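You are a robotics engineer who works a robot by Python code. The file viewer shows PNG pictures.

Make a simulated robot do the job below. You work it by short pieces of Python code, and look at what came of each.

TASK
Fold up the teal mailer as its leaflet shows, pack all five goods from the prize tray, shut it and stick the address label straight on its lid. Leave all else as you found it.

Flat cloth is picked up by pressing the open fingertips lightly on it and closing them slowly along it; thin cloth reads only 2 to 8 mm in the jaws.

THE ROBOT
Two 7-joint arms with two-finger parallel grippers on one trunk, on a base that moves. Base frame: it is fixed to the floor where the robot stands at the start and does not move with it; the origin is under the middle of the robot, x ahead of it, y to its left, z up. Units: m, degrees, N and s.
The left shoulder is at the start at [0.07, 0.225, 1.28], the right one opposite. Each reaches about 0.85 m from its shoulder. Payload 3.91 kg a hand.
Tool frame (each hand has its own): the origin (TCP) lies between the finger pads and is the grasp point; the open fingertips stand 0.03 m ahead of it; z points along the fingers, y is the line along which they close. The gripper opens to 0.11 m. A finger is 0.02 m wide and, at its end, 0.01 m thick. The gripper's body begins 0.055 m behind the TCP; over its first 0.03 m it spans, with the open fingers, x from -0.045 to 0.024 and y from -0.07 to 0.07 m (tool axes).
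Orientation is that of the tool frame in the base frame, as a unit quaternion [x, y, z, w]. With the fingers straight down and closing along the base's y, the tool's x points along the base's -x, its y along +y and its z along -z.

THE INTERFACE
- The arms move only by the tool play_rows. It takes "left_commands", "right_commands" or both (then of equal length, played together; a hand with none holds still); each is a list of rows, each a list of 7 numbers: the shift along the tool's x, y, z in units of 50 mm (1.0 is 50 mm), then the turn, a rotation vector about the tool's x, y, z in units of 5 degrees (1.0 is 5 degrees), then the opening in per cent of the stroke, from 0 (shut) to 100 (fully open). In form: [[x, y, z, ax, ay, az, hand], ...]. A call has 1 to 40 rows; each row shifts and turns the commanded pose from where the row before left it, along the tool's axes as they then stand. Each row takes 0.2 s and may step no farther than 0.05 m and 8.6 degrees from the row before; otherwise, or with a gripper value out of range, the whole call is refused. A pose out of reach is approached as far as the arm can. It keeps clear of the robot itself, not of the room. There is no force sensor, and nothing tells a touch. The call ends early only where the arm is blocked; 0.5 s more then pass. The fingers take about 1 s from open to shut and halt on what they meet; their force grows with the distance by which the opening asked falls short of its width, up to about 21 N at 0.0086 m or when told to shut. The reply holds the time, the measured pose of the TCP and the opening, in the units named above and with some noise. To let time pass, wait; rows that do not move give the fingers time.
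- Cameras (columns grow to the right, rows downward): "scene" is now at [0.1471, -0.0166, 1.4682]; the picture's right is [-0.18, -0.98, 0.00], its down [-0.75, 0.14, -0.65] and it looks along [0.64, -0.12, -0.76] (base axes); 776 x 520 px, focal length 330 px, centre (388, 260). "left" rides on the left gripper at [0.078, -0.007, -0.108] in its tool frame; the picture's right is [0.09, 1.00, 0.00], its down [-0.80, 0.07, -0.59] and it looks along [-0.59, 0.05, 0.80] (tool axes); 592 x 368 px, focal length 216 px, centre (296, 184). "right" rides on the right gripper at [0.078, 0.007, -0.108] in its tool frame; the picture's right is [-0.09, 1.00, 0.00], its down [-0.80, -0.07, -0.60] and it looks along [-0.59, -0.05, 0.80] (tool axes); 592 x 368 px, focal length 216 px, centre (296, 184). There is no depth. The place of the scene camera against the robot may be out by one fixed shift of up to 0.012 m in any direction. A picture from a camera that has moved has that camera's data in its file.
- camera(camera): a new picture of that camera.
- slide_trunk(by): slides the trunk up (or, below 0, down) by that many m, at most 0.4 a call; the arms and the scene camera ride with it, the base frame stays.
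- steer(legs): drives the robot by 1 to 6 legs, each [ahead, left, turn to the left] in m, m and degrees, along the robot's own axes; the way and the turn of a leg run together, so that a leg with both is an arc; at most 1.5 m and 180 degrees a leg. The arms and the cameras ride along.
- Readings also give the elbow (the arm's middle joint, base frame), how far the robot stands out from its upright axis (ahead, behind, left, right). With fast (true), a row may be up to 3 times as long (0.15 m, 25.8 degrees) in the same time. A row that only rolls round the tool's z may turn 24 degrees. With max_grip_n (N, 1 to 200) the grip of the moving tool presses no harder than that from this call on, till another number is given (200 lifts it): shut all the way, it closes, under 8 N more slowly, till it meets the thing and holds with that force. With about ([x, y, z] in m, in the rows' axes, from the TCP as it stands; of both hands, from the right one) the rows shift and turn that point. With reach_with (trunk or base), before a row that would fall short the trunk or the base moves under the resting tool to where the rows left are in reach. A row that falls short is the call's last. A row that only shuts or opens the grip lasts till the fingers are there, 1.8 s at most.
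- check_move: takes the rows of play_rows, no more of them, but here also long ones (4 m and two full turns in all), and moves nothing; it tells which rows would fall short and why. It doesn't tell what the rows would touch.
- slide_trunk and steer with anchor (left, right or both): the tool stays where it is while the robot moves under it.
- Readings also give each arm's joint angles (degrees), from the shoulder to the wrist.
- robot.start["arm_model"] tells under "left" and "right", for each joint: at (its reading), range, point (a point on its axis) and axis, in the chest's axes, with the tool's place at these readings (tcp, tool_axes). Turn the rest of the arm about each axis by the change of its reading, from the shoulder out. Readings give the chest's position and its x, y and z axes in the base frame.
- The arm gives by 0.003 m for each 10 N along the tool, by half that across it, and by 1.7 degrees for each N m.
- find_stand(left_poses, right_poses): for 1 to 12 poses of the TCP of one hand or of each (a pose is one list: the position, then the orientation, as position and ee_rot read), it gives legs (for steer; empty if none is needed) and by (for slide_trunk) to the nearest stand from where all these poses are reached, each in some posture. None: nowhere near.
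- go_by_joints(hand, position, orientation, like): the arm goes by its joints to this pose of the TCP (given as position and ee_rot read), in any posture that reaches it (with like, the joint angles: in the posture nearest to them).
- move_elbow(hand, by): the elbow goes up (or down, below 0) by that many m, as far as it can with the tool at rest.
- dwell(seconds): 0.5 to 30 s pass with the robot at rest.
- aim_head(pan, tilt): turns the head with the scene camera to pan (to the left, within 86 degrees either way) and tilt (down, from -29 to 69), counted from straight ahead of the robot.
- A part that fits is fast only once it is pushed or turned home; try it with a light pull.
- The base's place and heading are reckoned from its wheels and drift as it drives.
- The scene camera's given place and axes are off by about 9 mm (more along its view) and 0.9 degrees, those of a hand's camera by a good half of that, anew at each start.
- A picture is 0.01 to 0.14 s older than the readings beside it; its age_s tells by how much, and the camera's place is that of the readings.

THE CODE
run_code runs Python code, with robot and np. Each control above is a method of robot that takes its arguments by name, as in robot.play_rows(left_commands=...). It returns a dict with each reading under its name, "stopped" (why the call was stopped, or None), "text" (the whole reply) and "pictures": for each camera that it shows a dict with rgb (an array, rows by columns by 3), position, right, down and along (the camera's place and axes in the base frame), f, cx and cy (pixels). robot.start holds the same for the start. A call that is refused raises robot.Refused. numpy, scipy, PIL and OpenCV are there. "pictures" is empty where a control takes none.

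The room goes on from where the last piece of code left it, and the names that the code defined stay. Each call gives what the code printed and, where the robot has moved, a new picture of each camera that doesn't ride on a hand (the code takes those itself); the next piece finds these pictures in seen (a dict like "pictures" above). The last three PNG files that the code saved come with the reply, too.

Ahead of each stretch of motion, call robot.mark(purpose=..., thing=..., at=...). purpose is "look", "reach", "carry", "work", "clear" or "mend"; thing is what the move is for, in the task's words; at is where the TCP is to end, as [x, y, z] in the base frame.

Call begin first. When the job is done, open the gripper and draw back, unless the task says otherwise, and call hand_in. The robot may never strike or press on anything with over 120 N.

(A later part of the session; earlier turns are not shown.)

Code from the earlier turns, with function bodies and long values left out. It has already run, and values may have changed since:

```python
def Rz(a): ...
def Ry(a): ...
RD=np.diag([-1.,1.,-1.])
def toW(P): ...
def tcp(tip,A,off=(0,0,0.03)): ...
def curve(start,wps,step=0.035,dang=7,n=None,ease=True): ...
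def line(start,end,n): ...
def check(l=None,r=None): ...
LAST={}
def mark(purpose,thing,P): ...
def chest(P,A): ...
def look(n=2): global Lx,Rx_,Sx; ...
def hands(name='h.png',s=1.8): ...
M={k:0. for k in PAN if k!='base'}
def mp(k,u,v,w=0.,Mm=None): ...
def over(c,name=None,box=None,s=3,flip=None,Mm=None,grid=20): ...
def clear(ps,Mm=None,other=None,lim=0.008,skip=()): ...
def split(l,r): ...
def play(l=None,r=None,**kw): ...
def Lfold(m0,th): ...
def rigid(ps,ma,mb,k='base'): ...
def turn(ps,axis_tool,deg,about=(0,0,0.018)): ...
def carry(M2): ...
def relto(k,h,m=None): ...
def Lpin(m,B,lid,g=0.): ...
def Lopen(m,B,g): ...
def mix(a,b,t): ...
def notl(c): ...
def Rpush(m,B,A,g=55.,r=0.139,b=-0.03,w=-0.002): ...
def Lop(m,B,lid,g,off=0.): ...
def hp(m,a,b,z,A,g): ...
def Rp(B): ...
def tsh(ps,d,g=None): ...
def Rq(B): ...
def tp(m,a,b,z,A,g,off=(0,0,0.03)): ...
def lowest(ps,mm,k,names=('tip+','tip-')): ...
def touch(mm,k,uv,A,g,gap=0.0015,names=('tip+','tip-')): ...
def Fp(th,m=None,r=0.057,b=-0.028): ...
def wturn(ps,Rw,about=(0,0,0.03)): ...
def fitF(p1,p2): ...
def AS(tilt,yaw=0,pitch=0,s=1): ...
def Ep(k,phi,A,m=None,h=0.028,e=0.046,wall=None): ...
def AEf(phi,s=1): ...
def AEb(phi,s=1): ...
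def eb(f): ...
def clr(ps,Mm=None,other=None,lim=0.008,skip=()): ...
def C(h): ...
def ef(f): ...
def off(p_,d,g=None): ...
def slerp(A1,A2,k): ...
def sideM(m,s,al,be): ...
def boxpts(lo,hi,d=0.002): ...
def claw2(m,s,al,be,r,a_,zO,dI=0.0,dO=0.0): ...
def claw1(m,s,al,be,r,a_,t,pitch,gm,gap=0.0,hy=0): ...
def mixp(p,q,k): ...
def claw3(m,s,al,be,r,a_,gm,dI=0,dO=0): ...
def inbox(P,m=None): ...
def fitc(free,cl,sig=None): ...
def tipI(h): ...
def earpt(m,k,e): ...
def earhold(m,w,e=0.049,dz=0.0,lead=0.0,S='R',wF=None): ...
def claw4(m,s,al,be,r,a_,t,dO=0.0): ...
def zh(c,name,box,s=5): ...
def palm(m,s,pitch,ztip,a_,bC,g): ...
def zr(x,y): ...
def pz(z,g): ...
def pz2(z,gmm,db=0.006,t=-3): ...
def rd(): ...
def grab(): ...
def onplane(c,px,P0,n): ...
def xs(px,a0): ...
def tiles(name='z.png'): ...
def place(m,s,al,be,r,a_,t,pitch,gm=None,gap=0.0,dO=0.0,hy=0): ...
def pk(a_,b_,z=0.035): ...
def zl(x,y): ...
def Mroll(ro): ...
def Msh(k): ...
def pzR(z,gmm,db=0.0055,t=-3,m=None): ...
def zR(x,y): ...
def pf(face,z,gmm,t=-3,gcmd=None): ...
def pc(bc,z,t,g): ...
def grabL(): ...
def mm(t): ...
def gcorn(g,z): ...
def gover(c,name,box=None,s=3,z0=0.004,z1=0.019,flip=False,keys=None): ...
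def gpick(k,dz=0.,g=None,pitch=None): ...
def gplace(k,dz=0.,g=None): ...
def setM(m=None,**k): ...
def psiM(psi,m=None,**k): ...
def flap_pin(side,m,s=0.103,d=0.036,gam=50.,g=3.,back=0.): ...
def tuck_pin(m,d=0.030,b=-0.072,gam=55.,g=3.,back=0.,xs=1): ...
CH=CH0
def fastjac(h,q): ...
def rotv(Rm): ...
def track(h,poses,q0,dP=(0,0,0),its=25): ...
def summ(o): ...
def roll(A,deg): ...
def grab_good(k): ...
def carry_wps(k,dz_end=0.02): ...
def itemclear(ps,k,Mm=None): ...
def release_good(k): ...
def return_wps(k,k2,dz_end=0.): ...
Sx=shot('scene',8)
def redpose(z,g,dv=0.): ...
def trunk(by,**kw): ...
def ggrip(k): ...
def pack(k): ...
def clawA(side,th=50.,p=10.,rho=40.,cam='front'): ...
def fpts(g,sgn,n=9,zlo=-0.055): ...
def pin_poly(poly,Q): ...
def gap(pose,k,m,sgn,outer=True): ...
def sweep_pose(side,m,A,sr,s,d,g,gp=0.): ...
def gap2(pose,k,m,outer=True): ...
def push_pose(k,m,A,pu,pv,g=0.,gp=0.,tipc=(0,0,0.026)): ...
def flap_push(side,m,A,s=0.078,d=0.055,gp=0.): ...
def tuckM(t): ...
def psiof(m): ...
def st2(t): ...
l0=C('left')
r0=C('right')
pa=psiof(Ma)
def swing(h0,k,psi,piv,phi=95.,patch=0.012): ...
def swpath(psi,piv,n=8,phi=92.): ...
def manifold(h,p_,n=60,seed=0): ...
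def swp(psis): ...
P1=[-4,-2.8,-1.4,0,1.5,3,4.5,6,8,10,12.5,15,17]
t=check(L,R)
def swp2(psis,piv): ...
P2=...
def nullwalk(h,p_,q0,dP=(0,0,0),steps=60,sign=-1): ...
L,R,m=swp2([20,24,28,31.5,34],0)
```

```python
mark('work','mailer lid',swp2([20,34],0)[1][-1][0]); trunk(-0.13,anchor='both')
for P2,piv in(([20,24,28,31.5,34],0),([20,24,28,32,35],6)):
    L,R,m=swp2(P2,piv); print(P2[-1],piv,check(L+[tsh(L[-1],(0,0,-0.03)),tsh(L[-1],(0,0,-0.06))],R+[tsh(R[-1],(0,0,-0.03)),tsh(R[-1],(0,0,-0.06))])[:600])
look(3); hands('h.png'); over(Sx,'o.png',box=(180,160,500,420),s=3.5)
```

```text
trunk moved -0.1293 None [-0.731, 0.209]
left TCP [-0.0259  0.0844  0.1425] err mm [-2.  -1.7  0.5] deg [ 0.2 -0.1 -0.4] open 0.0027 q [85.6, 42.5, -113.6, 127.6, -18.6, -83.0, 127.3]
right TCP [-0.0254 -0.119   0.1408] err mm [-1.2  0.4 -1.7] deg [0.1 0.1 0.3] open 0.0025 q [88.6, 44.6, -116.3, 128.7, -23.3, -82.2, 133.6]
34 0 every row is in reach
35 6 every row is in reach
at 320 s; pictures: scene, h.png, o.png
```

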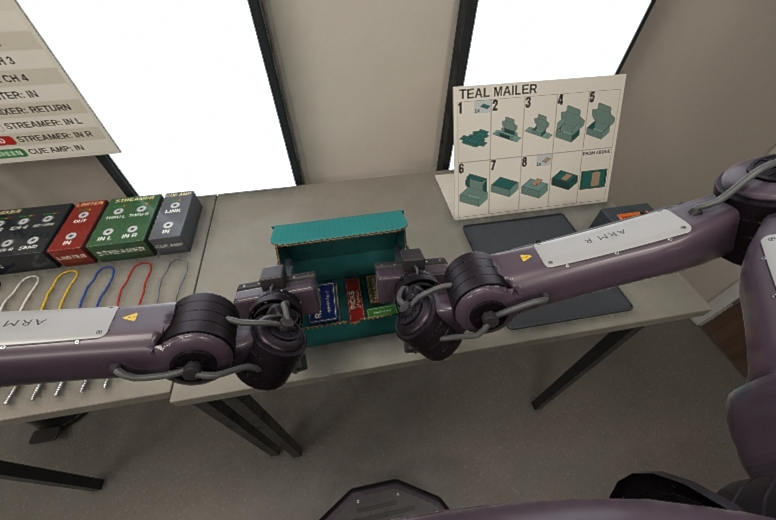

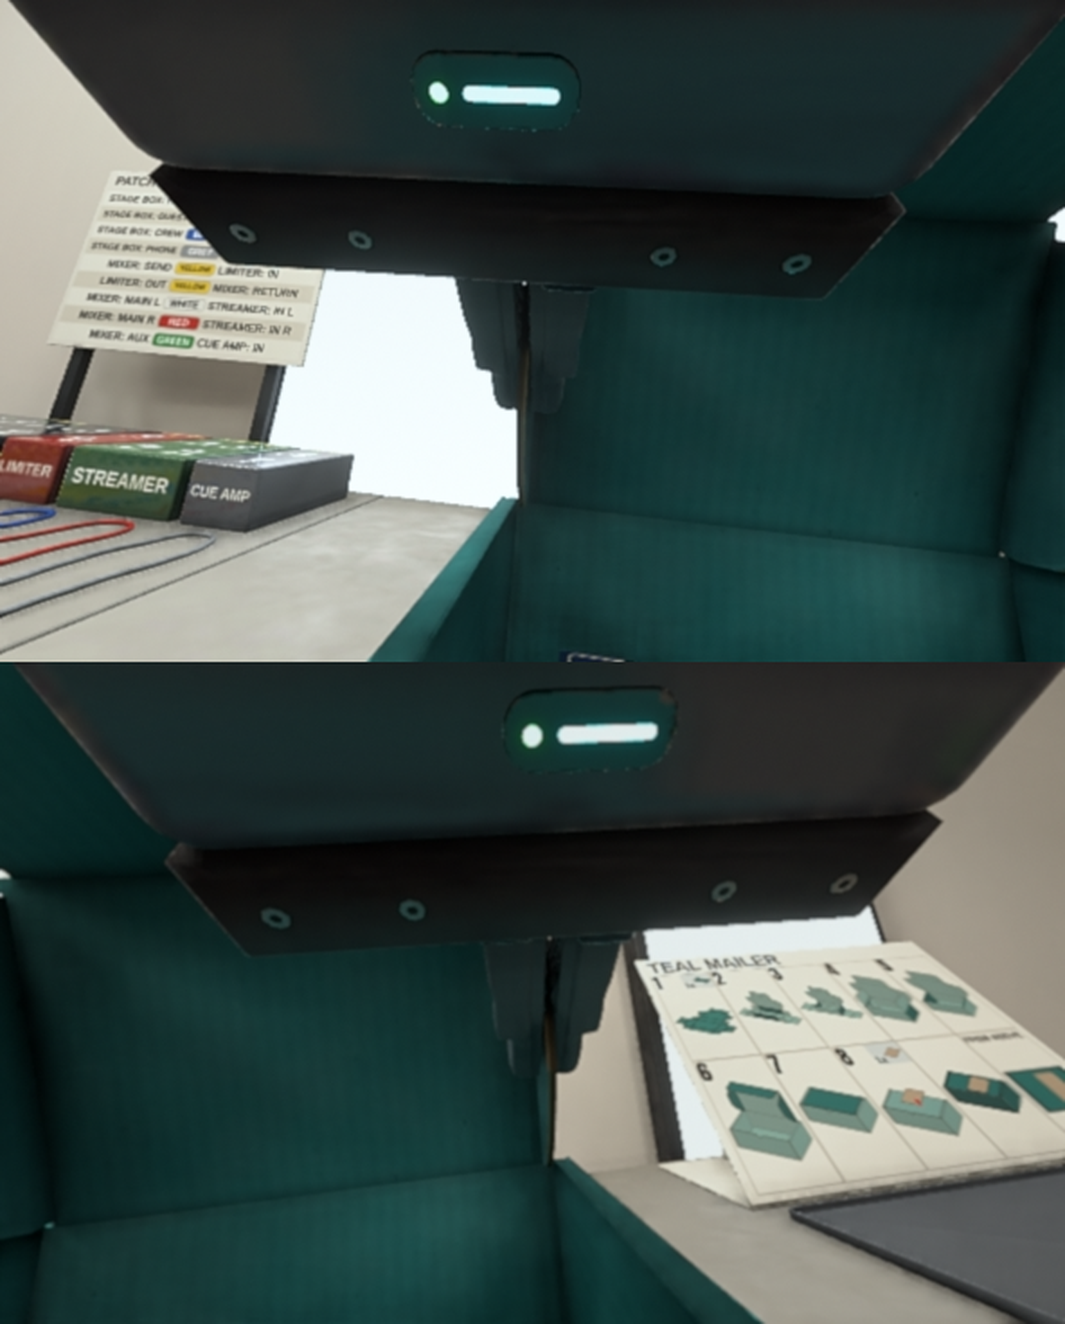

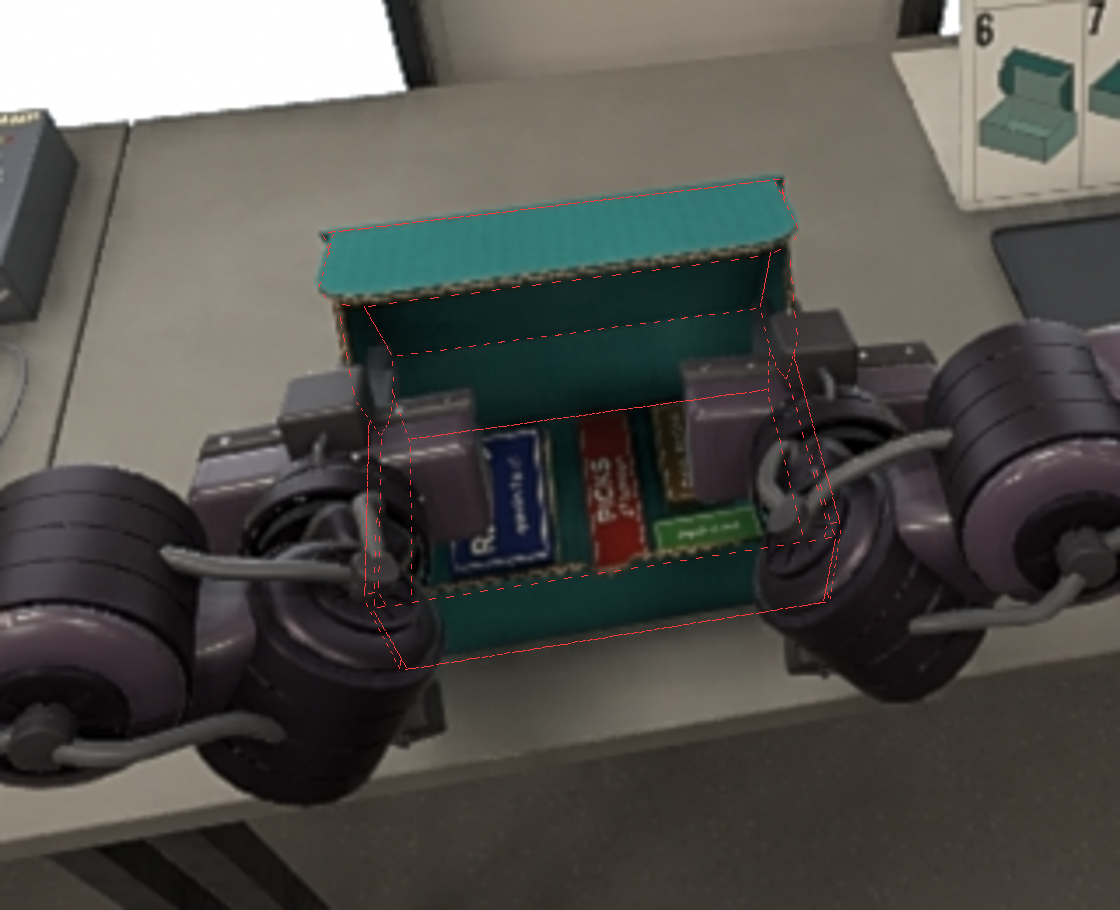

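```python
L,R,m=swp2([18.5,21,24.5,28,31,33,34],0); play(l=L,r=R); M.update(m)
look(3); hands('h.png'); over(Sx,'o.png',box=(180,160,500,420),s=3.5)
```

```text
left TCP [-0.0405  0.0844  0.1173] err mm [-1.5 -2.4  0.5] deg [ 0.2 -0.1 -0.2] open 0.0027 q [101.2, 14.6, -146.7, 121.8, -8.9, -100.2, 154.3]
right TCP [-0.0397 -0.1207  0.1156] err mm [-0.3 -0.6 -1.7] deg [-0.  -0.   0.3] open 0.0025 q [100.5, 18.2, -146.0, 122.8, -18.6, -101.0, 162.2]
at 322 s; pictures: scene, h.png, o.png
```

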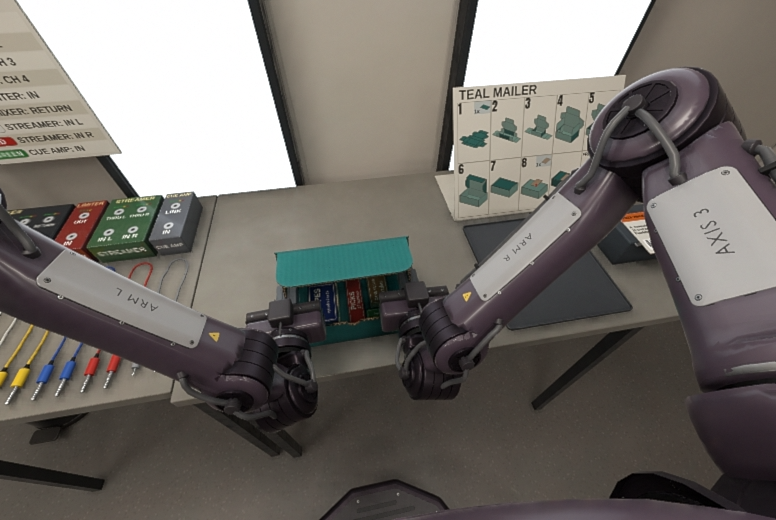

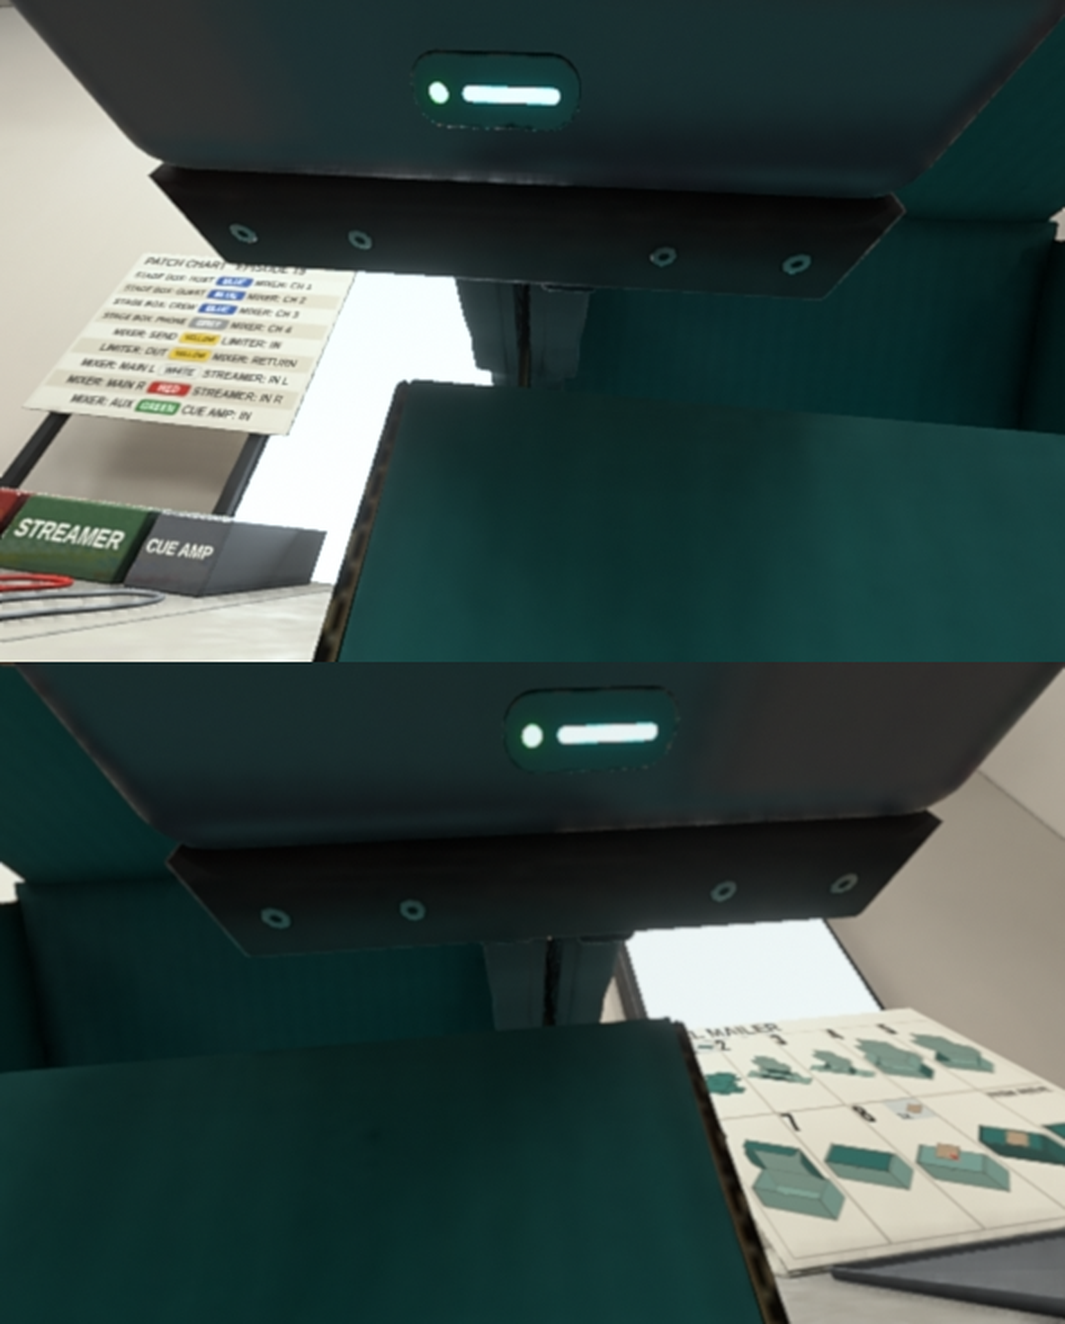

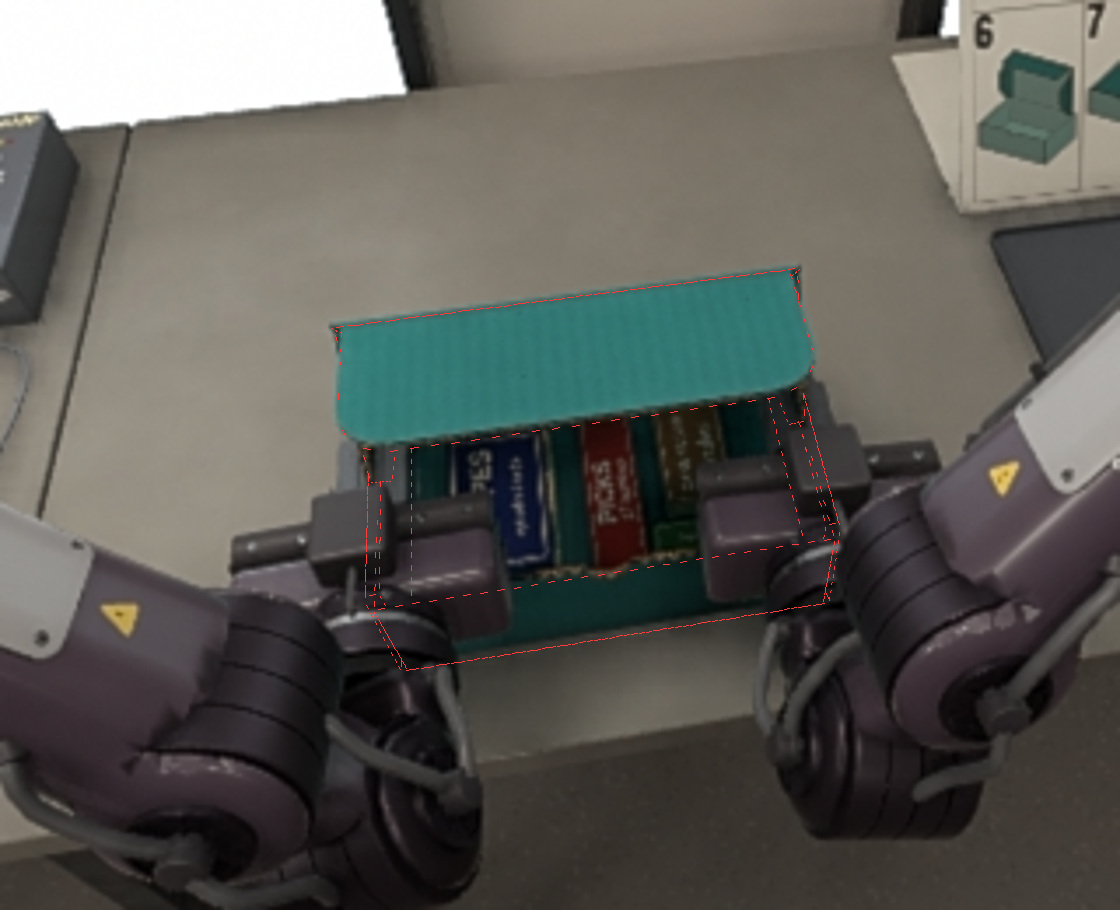

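```python
M.update(fL=92.5,fR=92.5); Mc=setM(fL=88.,fR=88.,B=89.5,F=86.); Mc=psiM(34,Mc)
def tipgap(m):
    """tuck's free edge (outer face) against the front wall's inner top edge: (inside by, above by) in mm"""
    e=inbox(mp('tuck',0.369,0,-0.0012,m),m); f_=inbox(mp('F',-0.1535,0,0.0012,m),m); return round((e[0]-f_[0])*1000,1),round((e[2]-f_[2])*1000,1)
for tau in(100,103,106): print(tau,[(psi,tipgap(psiM(psi,Mc,tuck=tau))) for psi in(52,56,60,63,66,70,74)])
ARp=clawA('right',52,8,0,cam='rear')[0]; ARf=clawA('right',52,8,90,cam='front')[0]
SEQ=[(34,55),(40,66),(46,78),(51,90),(55,100),(58,104),(62,104),(66,104),(69,102)]
for yaw_,pit in((25,55),(35,62),(40,72),(25,70)):
    A=Rz(-yaw_)@Ry(-pit)@RD; print('L yaw',yaw_,'pitch',pit); ps=[]
    for psi,tau in SEQ:
        m=psiM(psi,Mc,tuck=tau); p_=push_pose('tuck',m,A,0.2975+0.040,0.0); ps.append(p_)
    print('  d',[round(gap2(p_,'tuck',psiM(a,Mc,tuck=b))[1][0]-0.2975,3) for p_,(a,b) in zip(ps,SEQ)],[c for c in clear(ps[-1],m,lim=0.012) if c[1]!='tuck'],[c for c in clear(ps[-2],psiM(66,Mc,tuck=104),lim=0.012) if c[1]!='tuck'])
    out=tsh(C('left'),(0,0,-0.062)); pre=[mixp(C('left'),out,.5),out]+[mixp(out,off(ps[0],(-0.01,0,0.02)),k) for k in(.2,.4,.6,.8,1)]
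    o=track('left',pre+ps,LAST['left_joint angles']); print('  ',summ(o),o[7][0].round(),o[-1][0].round())
for A in(ARp,ARf):
    ps=[push_pose('lid',psiM(psi,Mc,tuck=tau),A,0.152+0.122,0.0) for psi,tau in SEQ+[(80,90),(90,90)]]
    out=tsh(C('right'),(0,0,-0.062)); pre=[mixp(C('right'),out,.5),out]+[mixp(out,off(ps[0],(0,-0.05,0.04)),k) for k in(.2,.4,.6,.8,1)]
    o=track('right',pre+ps,LAST['right_joint angles']); print('R',summ(o),o[7][0].round(),o[-1][0].round())
    print([c for c in clear(ps[0],Mc,lim=0.012) if c[1]!='lid' or c[0][:3] not in('tip','fin')],[round(gap2(p_,'lid',psiM(a,Mc,tuck=b))[1][0]-0.152,3) for p_,(a,b) in zip(ps,SEQ+[(80,90),(90,90)])])
```

```text
100 [(52, (np.float64(5.7), np.float64(25.6))), (56, (np.float64(4.1), np.float64(15.1))), (60, (np.float64(3.4), np.float64(4.6))), (63, (np.float64(3.3), np.float64(-3.4))), (66, (np.float64(3.6), np.float64(-11.3))), (70, (np.float64(4.6), np.float64(-21.8))), (74, (np.float64(6.4), np.float64(-32.3)))]
103 [(52, (np.float64(9.0), np.float64(23.9))), (56, (np.float64(7.6), np.float64(13.6))), (60, (np.float64(6.9), np.float64(3.3))), (63, (np.float64(6.8), np.float64(-4.4))), (66, (np.float64(7.2), np.float64(-12.2))), (70, (np.float64(8.3), np.float64(-22.5))), (74, (np.float64(10.1), np.float64(-32.6)))]
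106 [(52, (np.float64(12.4), np.float64(22.3))), (56, (np.float64(11.1), np.float64(12.3))), (60, (np.float64(10.5), np.float64(2.3))), (63, (np.float64(10.5), np.float64(-5.3))), (66, (np.float64(10.9), np.float64(-12.9))), (70, (np.float64(12.0), np.float64(-22.9))), (74, (np.float64(13.9), np.float64(-32.8)))]
L yaw 25 pitch 55
  d [np.float64(0.048), np.float64(0.042), np.float64(0.043), np.float64(0.046), np.float64(0.032), np.float64(0.033), np.float64(0.033), np.float64(0.034), np.float64(0.034)] [('tip+', 'F', 3), ('tip-', 'F', 3)] [('tip+', 'F', 10), ('tip-', 'F', 10)]
   err 0.0 margin [4, 4, 9, 5, 2, 2, 4, 6, 5, 5, 6, 7, 8, 9, 9, 10] sv 0.017 [  8.  10. -32. 138. -25. -84.  38.] [  57.   44. -102.  134.   15.  -68.   67.]
L yaw 35 pitch 62
  d [np.float64(0.048), np.float64(0.04), np.float64(0.043), np.float64(0.044), np.float64(0.046), np.float64(0.032), np.float64(0.032), np.float64(0.033), np.float64(0.03)] [('tip+', 'F', 3), ('tip-', 'F', 2)] [('tip+', 'F', 11), ('tip-', 'F', 10)]
   err 0.0 margin [4, 4, 9, 5, 2, 0, 1, 4, 3, 3, 5, 7, 8, 9, 10, 10] sv 0.017 [ 121.   40. -127.  140.  -20.  -46.  130.] [  64.   49. -115.  133.   28.  -50.   57.]
L yaw 40 pitch 72
  d [np.float64(0.047), np.float64(0.038), np.float64(0.041), np.float64(0.044), np.float64(0.045), np.float64(0.047), np.float64(0.031), np.float64(0.032), np.float64(0.032)] [('tip+', 'F', 4), ('tip-', 'F', 2), ('fin+', 'F', 9)] [('tip+', 'F', 11), ('tip-', 'F', 9)]
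   err 242.6 margin [4, 4, 8, 3, 0, 0, 0, 4, 4, 5, 7, 9, 11, 12, 13, 14] sv 0.018 [ 114.   44. -142.  139.   24.  -44.   89.] [  49.   53. -106.  130.   36.  -31.   42.]
L yaw 25 pitch 70
  d [np.float64(0.045), np.float64(0.04), np.float64(0.043), np.float64(0.044), np.float64(0.046), np.float64(0.031), np.float64(0.032), np.float64(0.032), np.float64(0.032)] [('tip+', 'F', 4), ('tip-', 'F', 2)] [('tip+', 'F', 11), ('tip-', 'F', 10)]
   err 9.1 margin [4, 4, 10, 7, 4, 2, 1, 4, 3, 4, 3, 1, 0, 0, 0, 0] sv 0.011 [ 109.   35. -122.  140.  -20.  -68.  132.] [ 113.   -4. -147.  131.  -15.  -83.  166.]
R err 106.2 margin [5, 3, 7, 8, 7, 0, 0, 0, 0, 0, 0, 0, 0, 0, 0, 0, 0, 0] sv 0.033 [  26.  -23.    2.  105.   47. -115.   62.] [   7.  -23.   -4.  111.   62. -115.   43.]
[('motor', 'lid', 3), ('fin-', 'tuck', 6), ('motor', 'tuck', 2)] [np.float64(0.119), np.float64(0.121), np.float64(0.122), np.float64(0.123), np.float64(0.124), np.float64(0.125), np.float64(0.126), np.float64(0.127), np.float64(0.127), np.float64(0.13), np.float64(0.132)]
R err 0.0 margin [5, 3, 3, 4, 10, 15, 14, 15, 16, 18, 19, 20, 21, 22, 23, 24, 26, 29] sv 0.026 [ 89.  51. -92. 106. -38.  19. 157.] [ 56.  55. -72. 113. -42.   5. 142.]
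[('body', 'lid', -11), ('body', 'fR', -7), ('fin-', 'tuck', 10), ('body', 'tuck', -8)] [np.float64(0.119), np.float64(0.121), np.float64(0.122), np.float64(0.123), np.float64(0.124), np.float64(0.125), np.float64(0.126), np.float64(0.127), np.float64(0.127), np.float64(0.13), np.float64(0.132)]
at 322 s; pictures: none, as the robot has not moved
```

```python
SEQ=[(34,55),(40,66),(46,78),(51,90),(55,99),(58,103),(62,103),(66,103)]
MS=[psiM(psi,Mc,tuck=tau) for psi,tau in SEQ]; MS2=MS+[psiM(78,Mc,tuck=92),psiM(90,Mc,tuck=90)]
def handA(side,az,el,roll_=0):
    """az: 0 points ahead, 90 points inward; el: below the horizontal; roll 0 keeps the camera under/before the hand"""
    s=1 if side=='right' else -1
    return Rz(s*az)@Ry(-(90-el))@RD@Rz(s*roll_)
res=[]
for az in(30,50,70):
    for el in(25,40,52):
        for ro in(0,45,90):
            A=handA('left',az,el,ro); ps=[push_pose('tuck',m,A,0.2975+0.041,0.0) for m in MS]
            d=[gap2(p_,'tuck',m)[1][0]-0.2975 for p_,m in zip(ps,MS)]
            c=[x for p_,m in((ps[0],MS[0]),(ps[-1],MS[-1])) for x in clear(p_,m,lim=0.008) if x[1]!='tuck' or x[0][:3] not in('tip','fin')]
            out=tsh(C('left'),(0,0,-0.062)); pre=[mixp(C('left'),out,.5),out]+[mixp(out,off(ps[0],(-0.01,0.01,0.02)),k) for k in(.2,.4,.6,.8,1)]
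            o=track('left',pre+ps,LAST['left_joint angles'],its=18)
            print(az,el,ro,'d',int(d[3]*1e3),int(d[-1]*1e3),c[:3],'err %.0f'%(1e3*max(x[1] for x in o)),'way',int(min(x[2] for x in o[:7])),'work',int(min(x[2] for x in o[7:])),'sv %.3f'%min(x[3] for x in o[7:]),o[-1][0].round().astype(int).tolist())
```

```text
30 25 0 d 45 33 [] err 30 way 0 work 0 sv 0.018 [80, 36, -136, 132, 53, -57, 56]
30 25 45 d 36 40 [('tip+', 'F', 6)] err 0 way 0 work 2 sv 0.015 [55, 45, -111, 132, 46, -52, 86]
30 25 90 d 45 33 [] err 0 way 0 work 2 sv 0.017 [14, 43, -72, 133, 33, -46, 112]
30 40 0 d 46 32 [] err 0 way 1 work 6 sv 0.021 [11, 35, -48, 134, -15, -67, 50]
30 40 45 d 37 41 [('tip+', 'F', 6)] err 0 way 1 work 5 sv 0.023 [-10, 15, -41, 134, 17, -67, 41]
30 40 90 d 46 32 [] err 0 way 3 work 6 sv 0.022 [-15, 6, -41, 134, 28, -65, 67]
30 52 0 d 32 34 [] err 0 way 2 work 8 sv 0.042 [-1, 11, -40, 131, 9, -86, 3]
30 52 45 d 38 31 [] err 0 way 2 work 7 sv 0.040 [3, 13, -47, 130, 32, -87, 33]
30 52 90 d 32 34 [] err 0 way 1 work 6 sv 0.038 [5, 14, -50, 130, 39, -87, 74]
50 25 0 d 44 30 [] err 363 way 0 work 5 sv 0.055 [70, 58, -114, 131, 13, -27, 63]
50 25 45 d 34 39 [('body', 'tuck', 8), ('tip+', 'F', 6)] err 150 way 0 work 5 sv 0.055 [69, 58, -113, 132, 13, -28, 107]
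50 25 90 d 44 30 [] err 35 way 0 work 0 sv 0.054 [33, 59, -74, 132, -1, -27, 143]
50 40 0 d 44 32 [] err 88 way 0 work 7 sv 0.056 [88, 51, -113, 132, -19, -33, 94]
50 40 45 d 34 40 [('tip+', 'F', 7)] err 0 way 1 work 9 sv 0.054 [64, 54, -88, 132, -29, -35, 132]
50 40 90 d 44 32 [] err 73 way 1 work 0 sv 0.021 [-10, -23, -23, 128, 84, -86, -42]
50 52 0 d 32 33 [] err 0 way 2 work 13 sv 0.069 [95, 42, -108, 129, -43, -26, 116]
50 52 45 d 34 40 [] err 1 way 0 work 4 sv 0.048 [-6, -8, -34, 128, 48, -93, -22]
50 52 90 d 32 33 [] err 9 way 0 work 2 sv 0.047 [-5, -8, -35, 128, 50, -93, 22]
70 25 0 d 43 49 [('body', 'lid', -17), ('body', 'fL', -10), ('body', 'tuck', -14)] err 452 way 0 work 0 sv 0.098 [74, 61, -109, 124, -3, -1, 64]
70 25 45 d 32 39 [('body', 'tuck', -2), ('tip+', 'F', 6), ('body', 'F', -1)] err 371 way 0 work 14 sv 0.098 [72, 61, -106, 124, -4, -1, 108]
70 25 90 d 43 49 [('body', 'tuck', -3), ('body', 'F', 7), ('motor', 'lid', 2)] err 23 way 0 work 0 sv 0.097 [61, 62, -93, 124, -10, -1, 150]
70 40 0 d 43 32 [('body', 'lid', -3), ('body', 'fL', 7), ('body', 'tuck', -3)] err 393 way 0 work 15 sv 0.093 [86, 55, -108, 125, -23, -8, 78]
70 40 45 d 33 39 [('tip+', 'F', 7), ('body', 'lid', -5), ('body', 'fL', -2)] err 50 way 0 work 15 sv 0.092 [83, 55, -104, 126, -25, -8, 122]
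70 40 90 d 43 32 [('motor', 'lid', 4), ('motor', 'tuck', 4)] err 7 way 0 work 1 sv 0.080 [32, 46, -45, 123, -56, -17, 153]
70 52 0 d 42 34 [] err 243 way 0 work 18 sv 0.096 [96, 46, -109, 123, -37, -8, 92]
70 52 45 d 33 39 [('body', 'lid', 0), ('body', 'tuck', 0)] err 0 way 2 work 19 sv 0.094 [86, 47, -98, 123, -44, -10, 134]
70 52 90 d 42 34 [] err 51 way 0 work 0 sv 0.073 [0, -14, -25, 122, 51, -108, -5]
at 322 s; pictures: none, as the robot has not moved
```

```python
DU=0.07
lq=off(C('left'),(DU,0,0)); rq=off(C('right'),(DU,0,0)); Ls=line(C('left'),lq,4); Rs=line(C('right'),rq,4)
print(check(Ls+[tsh(lq,(0,0,-0.03)),tsh(lq,(0,0,-0.062))],Rs+[tsh(rq,(0,0,-0.03)),tsh(rq,(0,0,-0.062))]))
Md=setM(Mc,u=Mc['u']+DU*1000); MS=[psiM(psi,Md,tuck=tau) for psi,tau in SEQ]; MS2=MS+[psiM(78,Md,tuck=92),psiM(90,Md,tuck=90)]
qL=track('left',Ls,LAST['left_joint angles'])[-1][0]; qR=track('right',Rs,LAST['right_joint angles'])[-1][0]; print(qL.round(),qR.round())
for az in(20,35,50):
    for el in(15,28,42):
        for ro in(0,45):
            A=handA('left',az,el,ro); ps=[push_pose('tuck',m,A,0.2975+0.041,0.0) for m in MS]
            d=[gap2(p_,'tuck',m)[1][0]-0.2975 for p_,m in zip(ps,MS)]
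            c=[x for p_,m in((ps[0],MS[0]),(ps[-1],MS[-1])) for x in clear(p_,m,lim=0.008) if x[1]!='tuck' or x[0][:3] not in('tip','fin')]
            out=tsh(lq,(0,0,-0.062)); pre=[mixp(lq,out,.5),out]+[mixp(out,off(ps[0],(-0.01,0.01,0.02)),k) for k in(.2,.4,.6,.8,1)]
            o=track('left',pre+ps,qL,its=18)
            print(az,el,ro,'d',[int(x*1e3) for x in d[::2]+d[-1:]],c[:3],'err %.0f'%(1e3*max(x[1] for x in o)),'way',int(min(x[2] for x in o[:7])),'work',int(min(x[2] for x in o[7:])),'sv %.3f'%min(x[3] for x in o[7:]),o[-1][0].round().astype(int).tolist())
print('R')
for th in(25,35,45):
    for p in(10,22):
        for rho in(90,):
            A=clawA('right',th,p,rho,cam='front')[0]; ps=[push_pose('lid',m,A,0.152+0.125,0.0) for m in MS2]
            c=[x for p_,m in((ps[0],MS2[0]),(ps[4],MS2[4]),(ps[-1],MS2[-1])) for x in clear(p_,m,lim=0.008) if x[1]!='lid' or x[0][:3] not in('tip','fin')]
            out=tsh(rq,(0,0,-0.062)); pre=[mixp(rq,out,.5),out]+[mixp(out,off(ps[0],(0,-0.05,0.04)),k) for k in(.2,.4,.6,.8,1)]
            o=track('right',pre+ps,qR,its=18)
            print(th,p,rho,'s',[int((gap2(p_,'lid',m)[1][0]-.152)*1e3) for p_,m in zip(ps[::3],MS2[::3])],c[:3],'err %.0f'%(1e3*max(x[1] for x in o)),'way',int(min(x[2] for x in o[:7])),'work',int(min(x[2] for x in o[7:])),'sv %.3f'%min(x[3] for x in o[7:]),o[7][0].round().astype(int).tolist(),o[-1][0].round().astype(int).tolist())
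```

```text
every row is in reach
[ 103.   14. -146.  111.  -14.  -88.  159.] [ 104.   16. -147.  112.  -17.  -88.  163.]
20 15 0 d [44, 44, 46, 48, 32] [] err 30 way 2 work 0 sv 0.027 [112, -3, -147, 121, -10, -80, 164]
20 15 45 d [42, 50, 38, 40, 40] [('tip+', 'F', 6)] err 0 way 2 work 2 sv 0.024 [57, 33, -115, 117, 65, -50, 83]
20 28 0 d [46, 43, 32, 33, 34] [] err 0 way 2 work 16 sv 0.023 [85, 35, -121, 124, 7, -66, 99]
20 28 45 d [45, 49, 39, 40, 41] [('tip+', 'F', 6)] err 0 way 2 work 15 sv 0.023 [61, 40, -103, 123, 23, -64, 111]
20 42 0 d [49, 45, 33, 35, 35] [] err 3 way 0 work 14 sv 0.033 [22, 26, -47, 122, -28, -73, 66]
20 42 45 d [48, 50, 40, 32, 33] [('tip+', 'F', 6)] err 0 way 2 work 18 sv 0.036 [16, 23, -46, 122, -8, -74, 88]
35 15 0 d [47, 42, 46, 47, 32] [] err 343 way 0 work 0 sv 0.043 [60, 47, -111, 120, 37, -33, 54]
35 15 45 d [42, 50, 37, 39, 40] [('tip+', 'F', 6)] err 97 way 0 work 14 sv 0.046 [57, 47, -108, 120, 36, -33, 97]
35 28 0 d [48, 43, 47, 33, 33] [] err 34 way 0 work 14 sv 0.044 [75, 47, -111, 124, 7, -44, 80]
35 28 45 d [44, 48, 38, 40, 41] [('tip+', 'F', 6)] err 0 way 2 work 15 sv 0.043 [60, 49, -96, 124, 4, -44, 117]
35 42 0 d [50, 43, 33, 31, 32] [] err 0 way 2 work 19 sv 0.054 [86, 41, -104, 122, -33, -40, 114]
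35 42 45 d [47, 35, 39, 39, 40] [('tip+', 'F', 6)] err 0 way 2 work 8 sv 0.047 [47, 40, -63, 121, -46, -49, 137]
50 15 0 d [48, 40, 46, 48, 49] [] err 438 way 0 work 5 sv 0.077 [64, 54, -108, 117, 20, -14, 62]
50 15 45 d [41, 49, 36, 38, 39] [('body', 'tuck', 0), ('tip+', 'F', 6)] err 390 way 0 work 18 sv 0.077 [63, 54, -107, 118, 20, -14, 106]
50 28 0 d [50, 41, 47, 30, 31] [] err 361 way 0 work 16 sv 0.074 [76, 53, -108, 121, -1, -23, 76]
50 28 45 d [43, 51, 36, 38, 39] [('tip+', 'F', 6)] err 45 way 0 work 18 sv 0.074 [72, 54, -104, 121, -2, -23, 119]
50 42 0 d [51, 42, 29, 31, 32] [] err 76 way 0 work 21 sv 0.077 [87, 46, -107, 120, -26, -23, 97]
50 42 45 d [45, 33, 37, 39, 40] [('tip+', 'F', 7)] err 0 way 2 work 20 sv 0.075 [70, 48, -87, 119, -35, -26, 135]
R
25 10 90 s [124, 127, 129, 132] [] err 0 way 1 work 14 sv 0.086 [101, 28, -95, 83, -64, 14, 154] [87, 35, -93, 99, -59, -2, 155]
25 22 90 s [122, 125, 128, 130] [('tip+', 'tuck', 7), ('tip-', 'tuck', 7), ('fin+', 'tuck', 7)] err 0 way 1 work 12 sv 0.092 [94, 33, -87, 95, -64, -5, 157] [77, 38, -84, 108, -59, -21, 155]
35 10 90 s [123, 126, 129, 132] [] err 0 way 1 work 18 sv 0.089 [97, 35, -93, 87, -56, 16, 153] [78, 42, -87, 101, -52, 0, 149]
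35 22 90 s [121, 125, 127, 133] [('tip+', 'tuck', 7), ('tip-', 'tuck', 7), ('fin+', 'tuck', 7)] err 0 way 1 work 15 sv 0.092 [91, 40, -87, 99, -53, -2, 156] [67, 45, -77, 110, -50, -18, 148]
45 10 90 s [122, 126, 128, 134] [('body', 'lid', -2), ('body', 'fR', 4), ('body', 'tuck', -1)] err 0 way 1 work 18 sv 0.093 [94, 40, -95, 90, -44, 21, 154] [70, 47, -81, 101, -45, 5, 144]
45 22 90 s [132, 124, 127, 133] [('body', 'lid', -2), ('body', 'fR', 4), ('fin+', 'tuck', 7)] err 0 way 1 work 14 sv 0.096 [92, 45, -94, 101, -39, 4, 158] [61, 50, -75, 110, -39, -12, 143]
at 322 s; pictures: scene
```

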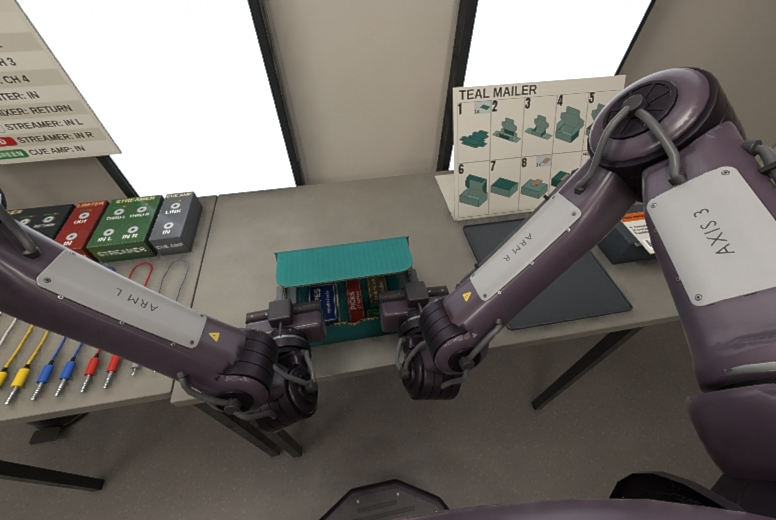

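```python
Ls=curve(C('left'),[lq],n=6); Rs=curve(C('right'),[rq],n=6); t=check(Ls,Rs); print(t)
if t.startswith('every'):
    mark('carry','teal mailer',rq[0]); play(l=Ls,r=Rs); M['u']+=DU*1000
    mark('clear','mailer right side flap',rq[0]); play(r=[off(rq,(0,0,0),22)],quiet=True)
ARp=clawA('right',32,10,90,cam='front')[0]
r0=C('right'); M['fR']=88.
tgt=push_pose('lid',M,ARp,0.152+0.125,0.0,gp=0.012)
o1=wturn(tsh(r0,(0,0,-0.06)),Ry(10),(0,0,0.03)); A2=Rz(12)@Ry(-50)@RD; A3=slerp(A2,ARp,0.6)
w=[o1,(tcp(mp('base',-0.055,-0.16,0.165),A2),A2,10.),(tcp(mp('base',-0.012,-0.125,0.228),A3),A3,0.),off(tgt,(0.002,-0.02,0.022)),tgt]
R=curve(r0,w,step=0.03,dang=7); print(len(R)); clr(R,other=C('left'),lim=0.007); print(check(None,R))
look(2); over(Sx,'o.png',box=(180,130,500,390),s=3.5); hands('h.png')
```

```text
every row is in reach
left TCP [0.0289 0.0873 0.1176] err mm [-2.   0.5  0.8] deg [ 0.2 -0.  -0.1] open 0.0027 q [103.3, 14.0, -146.9, 111.9, -8.3, -89.0, 154.3]
right TCP [ 0.0284 -0.1192  0.1155] err mm [-2.1  0.9 -1.8] deg [-0.  -0.1  0.3] open 0.0025 q [104.0, 15.2, -147.6, 112.8, -17.8, -89.2, 164.0]
19
0 [('tip-', 'fR', 7), ('fin-', 'fR', 6)]
1 [('tip-', 'fR', 6), ('fin-', 'fR', 6)]
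2 [('tip-', 'fR', 7)]
4 [('tip+', 'fR', 3)]
every row is in reach
at 325 s; pictures: scene, o.png, h.png
```

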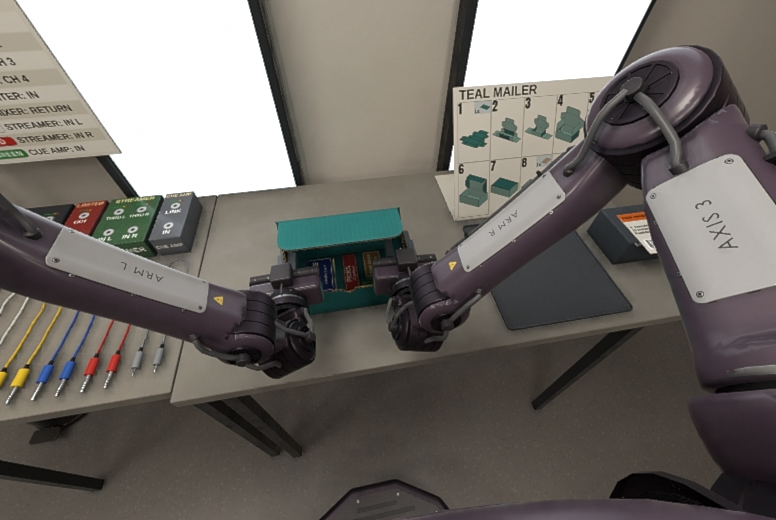

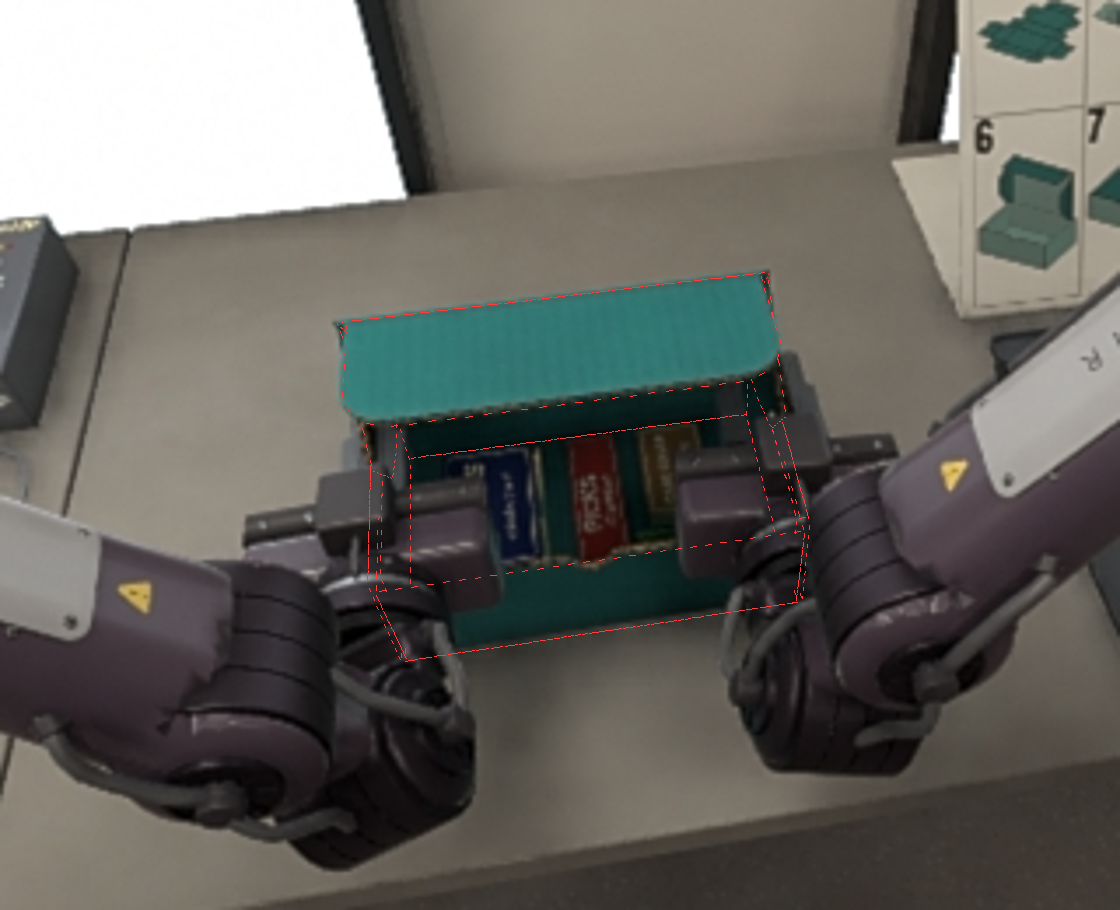

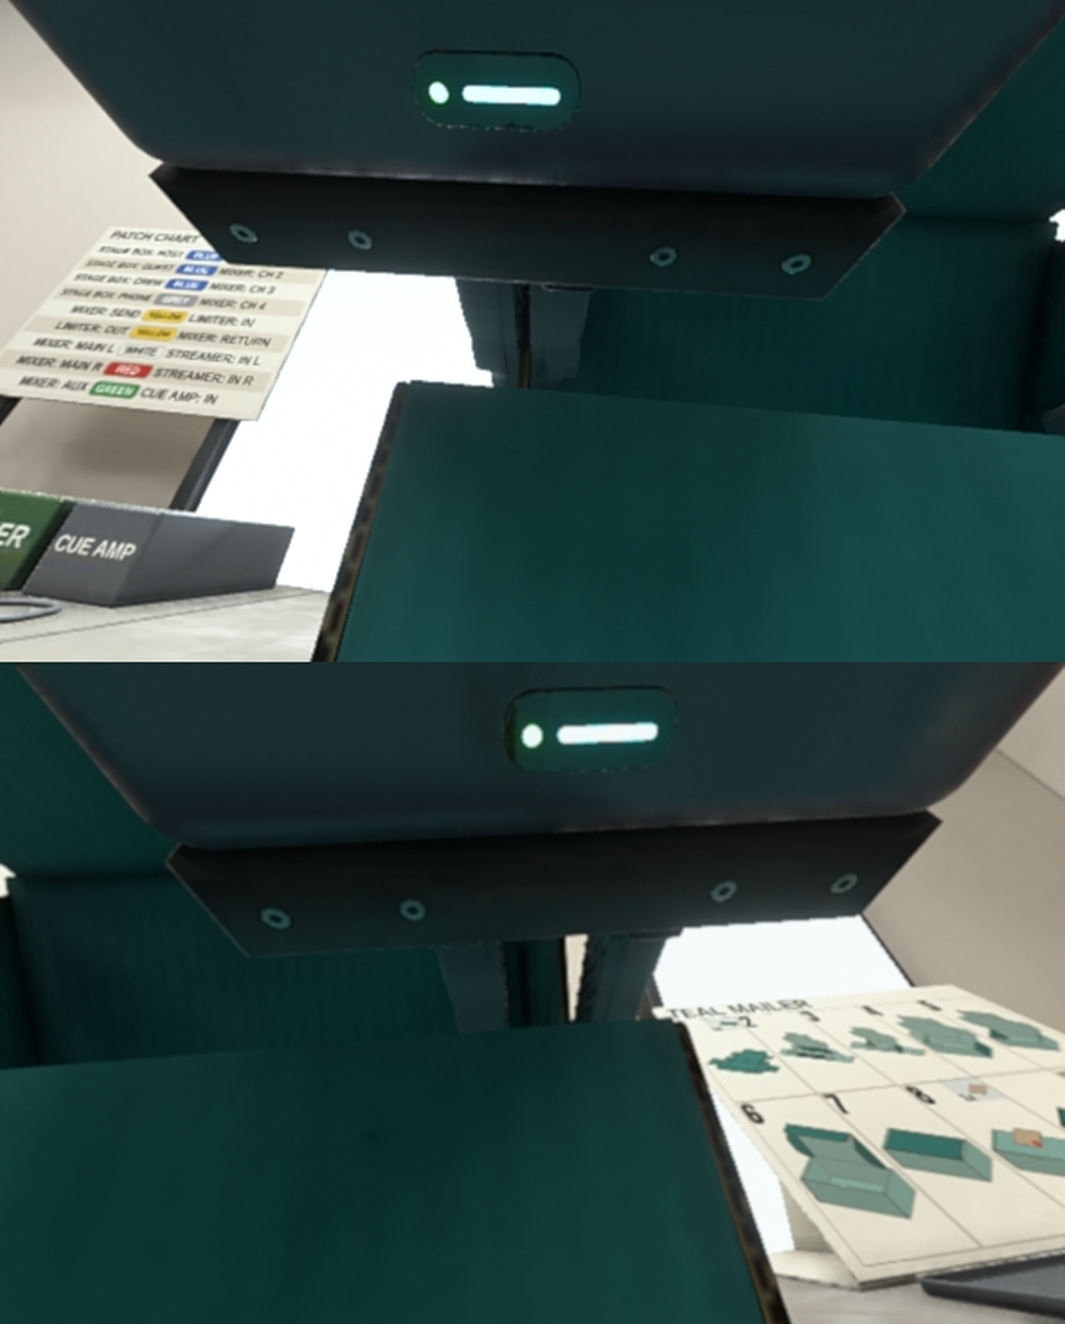

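```python
o1=wturn(tsh(r0,(0,0,-0.074)),Ry(8),(0,0,0.03))
w=[tsh(r0,(0,0,-0.04)),o1,(tcp(mp('base',-0.068,-0.16,0.160),A2),A2,14.),(tcp(mp('base',-0.012,-0.130,0.228),A3),A3,0.),off(tgt,(0.002,-0.02,0.022)),tgt]
R=curve(r0,w,step=0.03,dang=7); print(len(R)); clr(R,other=C('left'),lim=0.009); t=check(None,R); print(t)
if t.startswith('every'):
    mark('reach','mailer lid',tgt[0]); play(r=R)
look(3); over(Sx,'o.png',box=(180,130,500,390),s=3.5); over(Rx_,'r.png',s=2,flip=True)
```

```text
20
0 [('tip-', 'fR', 7), ('fin-', 'fR', 7)]
1 [('tip-', 'fR', 7), ('fin-', 'fR', 7)]
2 [('tip-', 'fR', 7)]
every row is in reach
left TCP [0.0293 0.0844 0.1179] err mm [-1.6 -2.4  1.1] deg [ 0.2  0.1 -0. ] open 0.0027 q [103.4, 14.4, -146.5, 112.3, -8.5, -89.1, 153.9]
right TCP [ 0.0702 -0.0315  0.2158] err mm [ 0.4 -0.3 -3. ] deg [ 0.1 -0.1 -0.1] open 0.0 q [109.6, 30.8, -109.3, 87.2, -46.8, 23.0, 160.5]
at 329 s; pictures: scene, o.png, r.png
```

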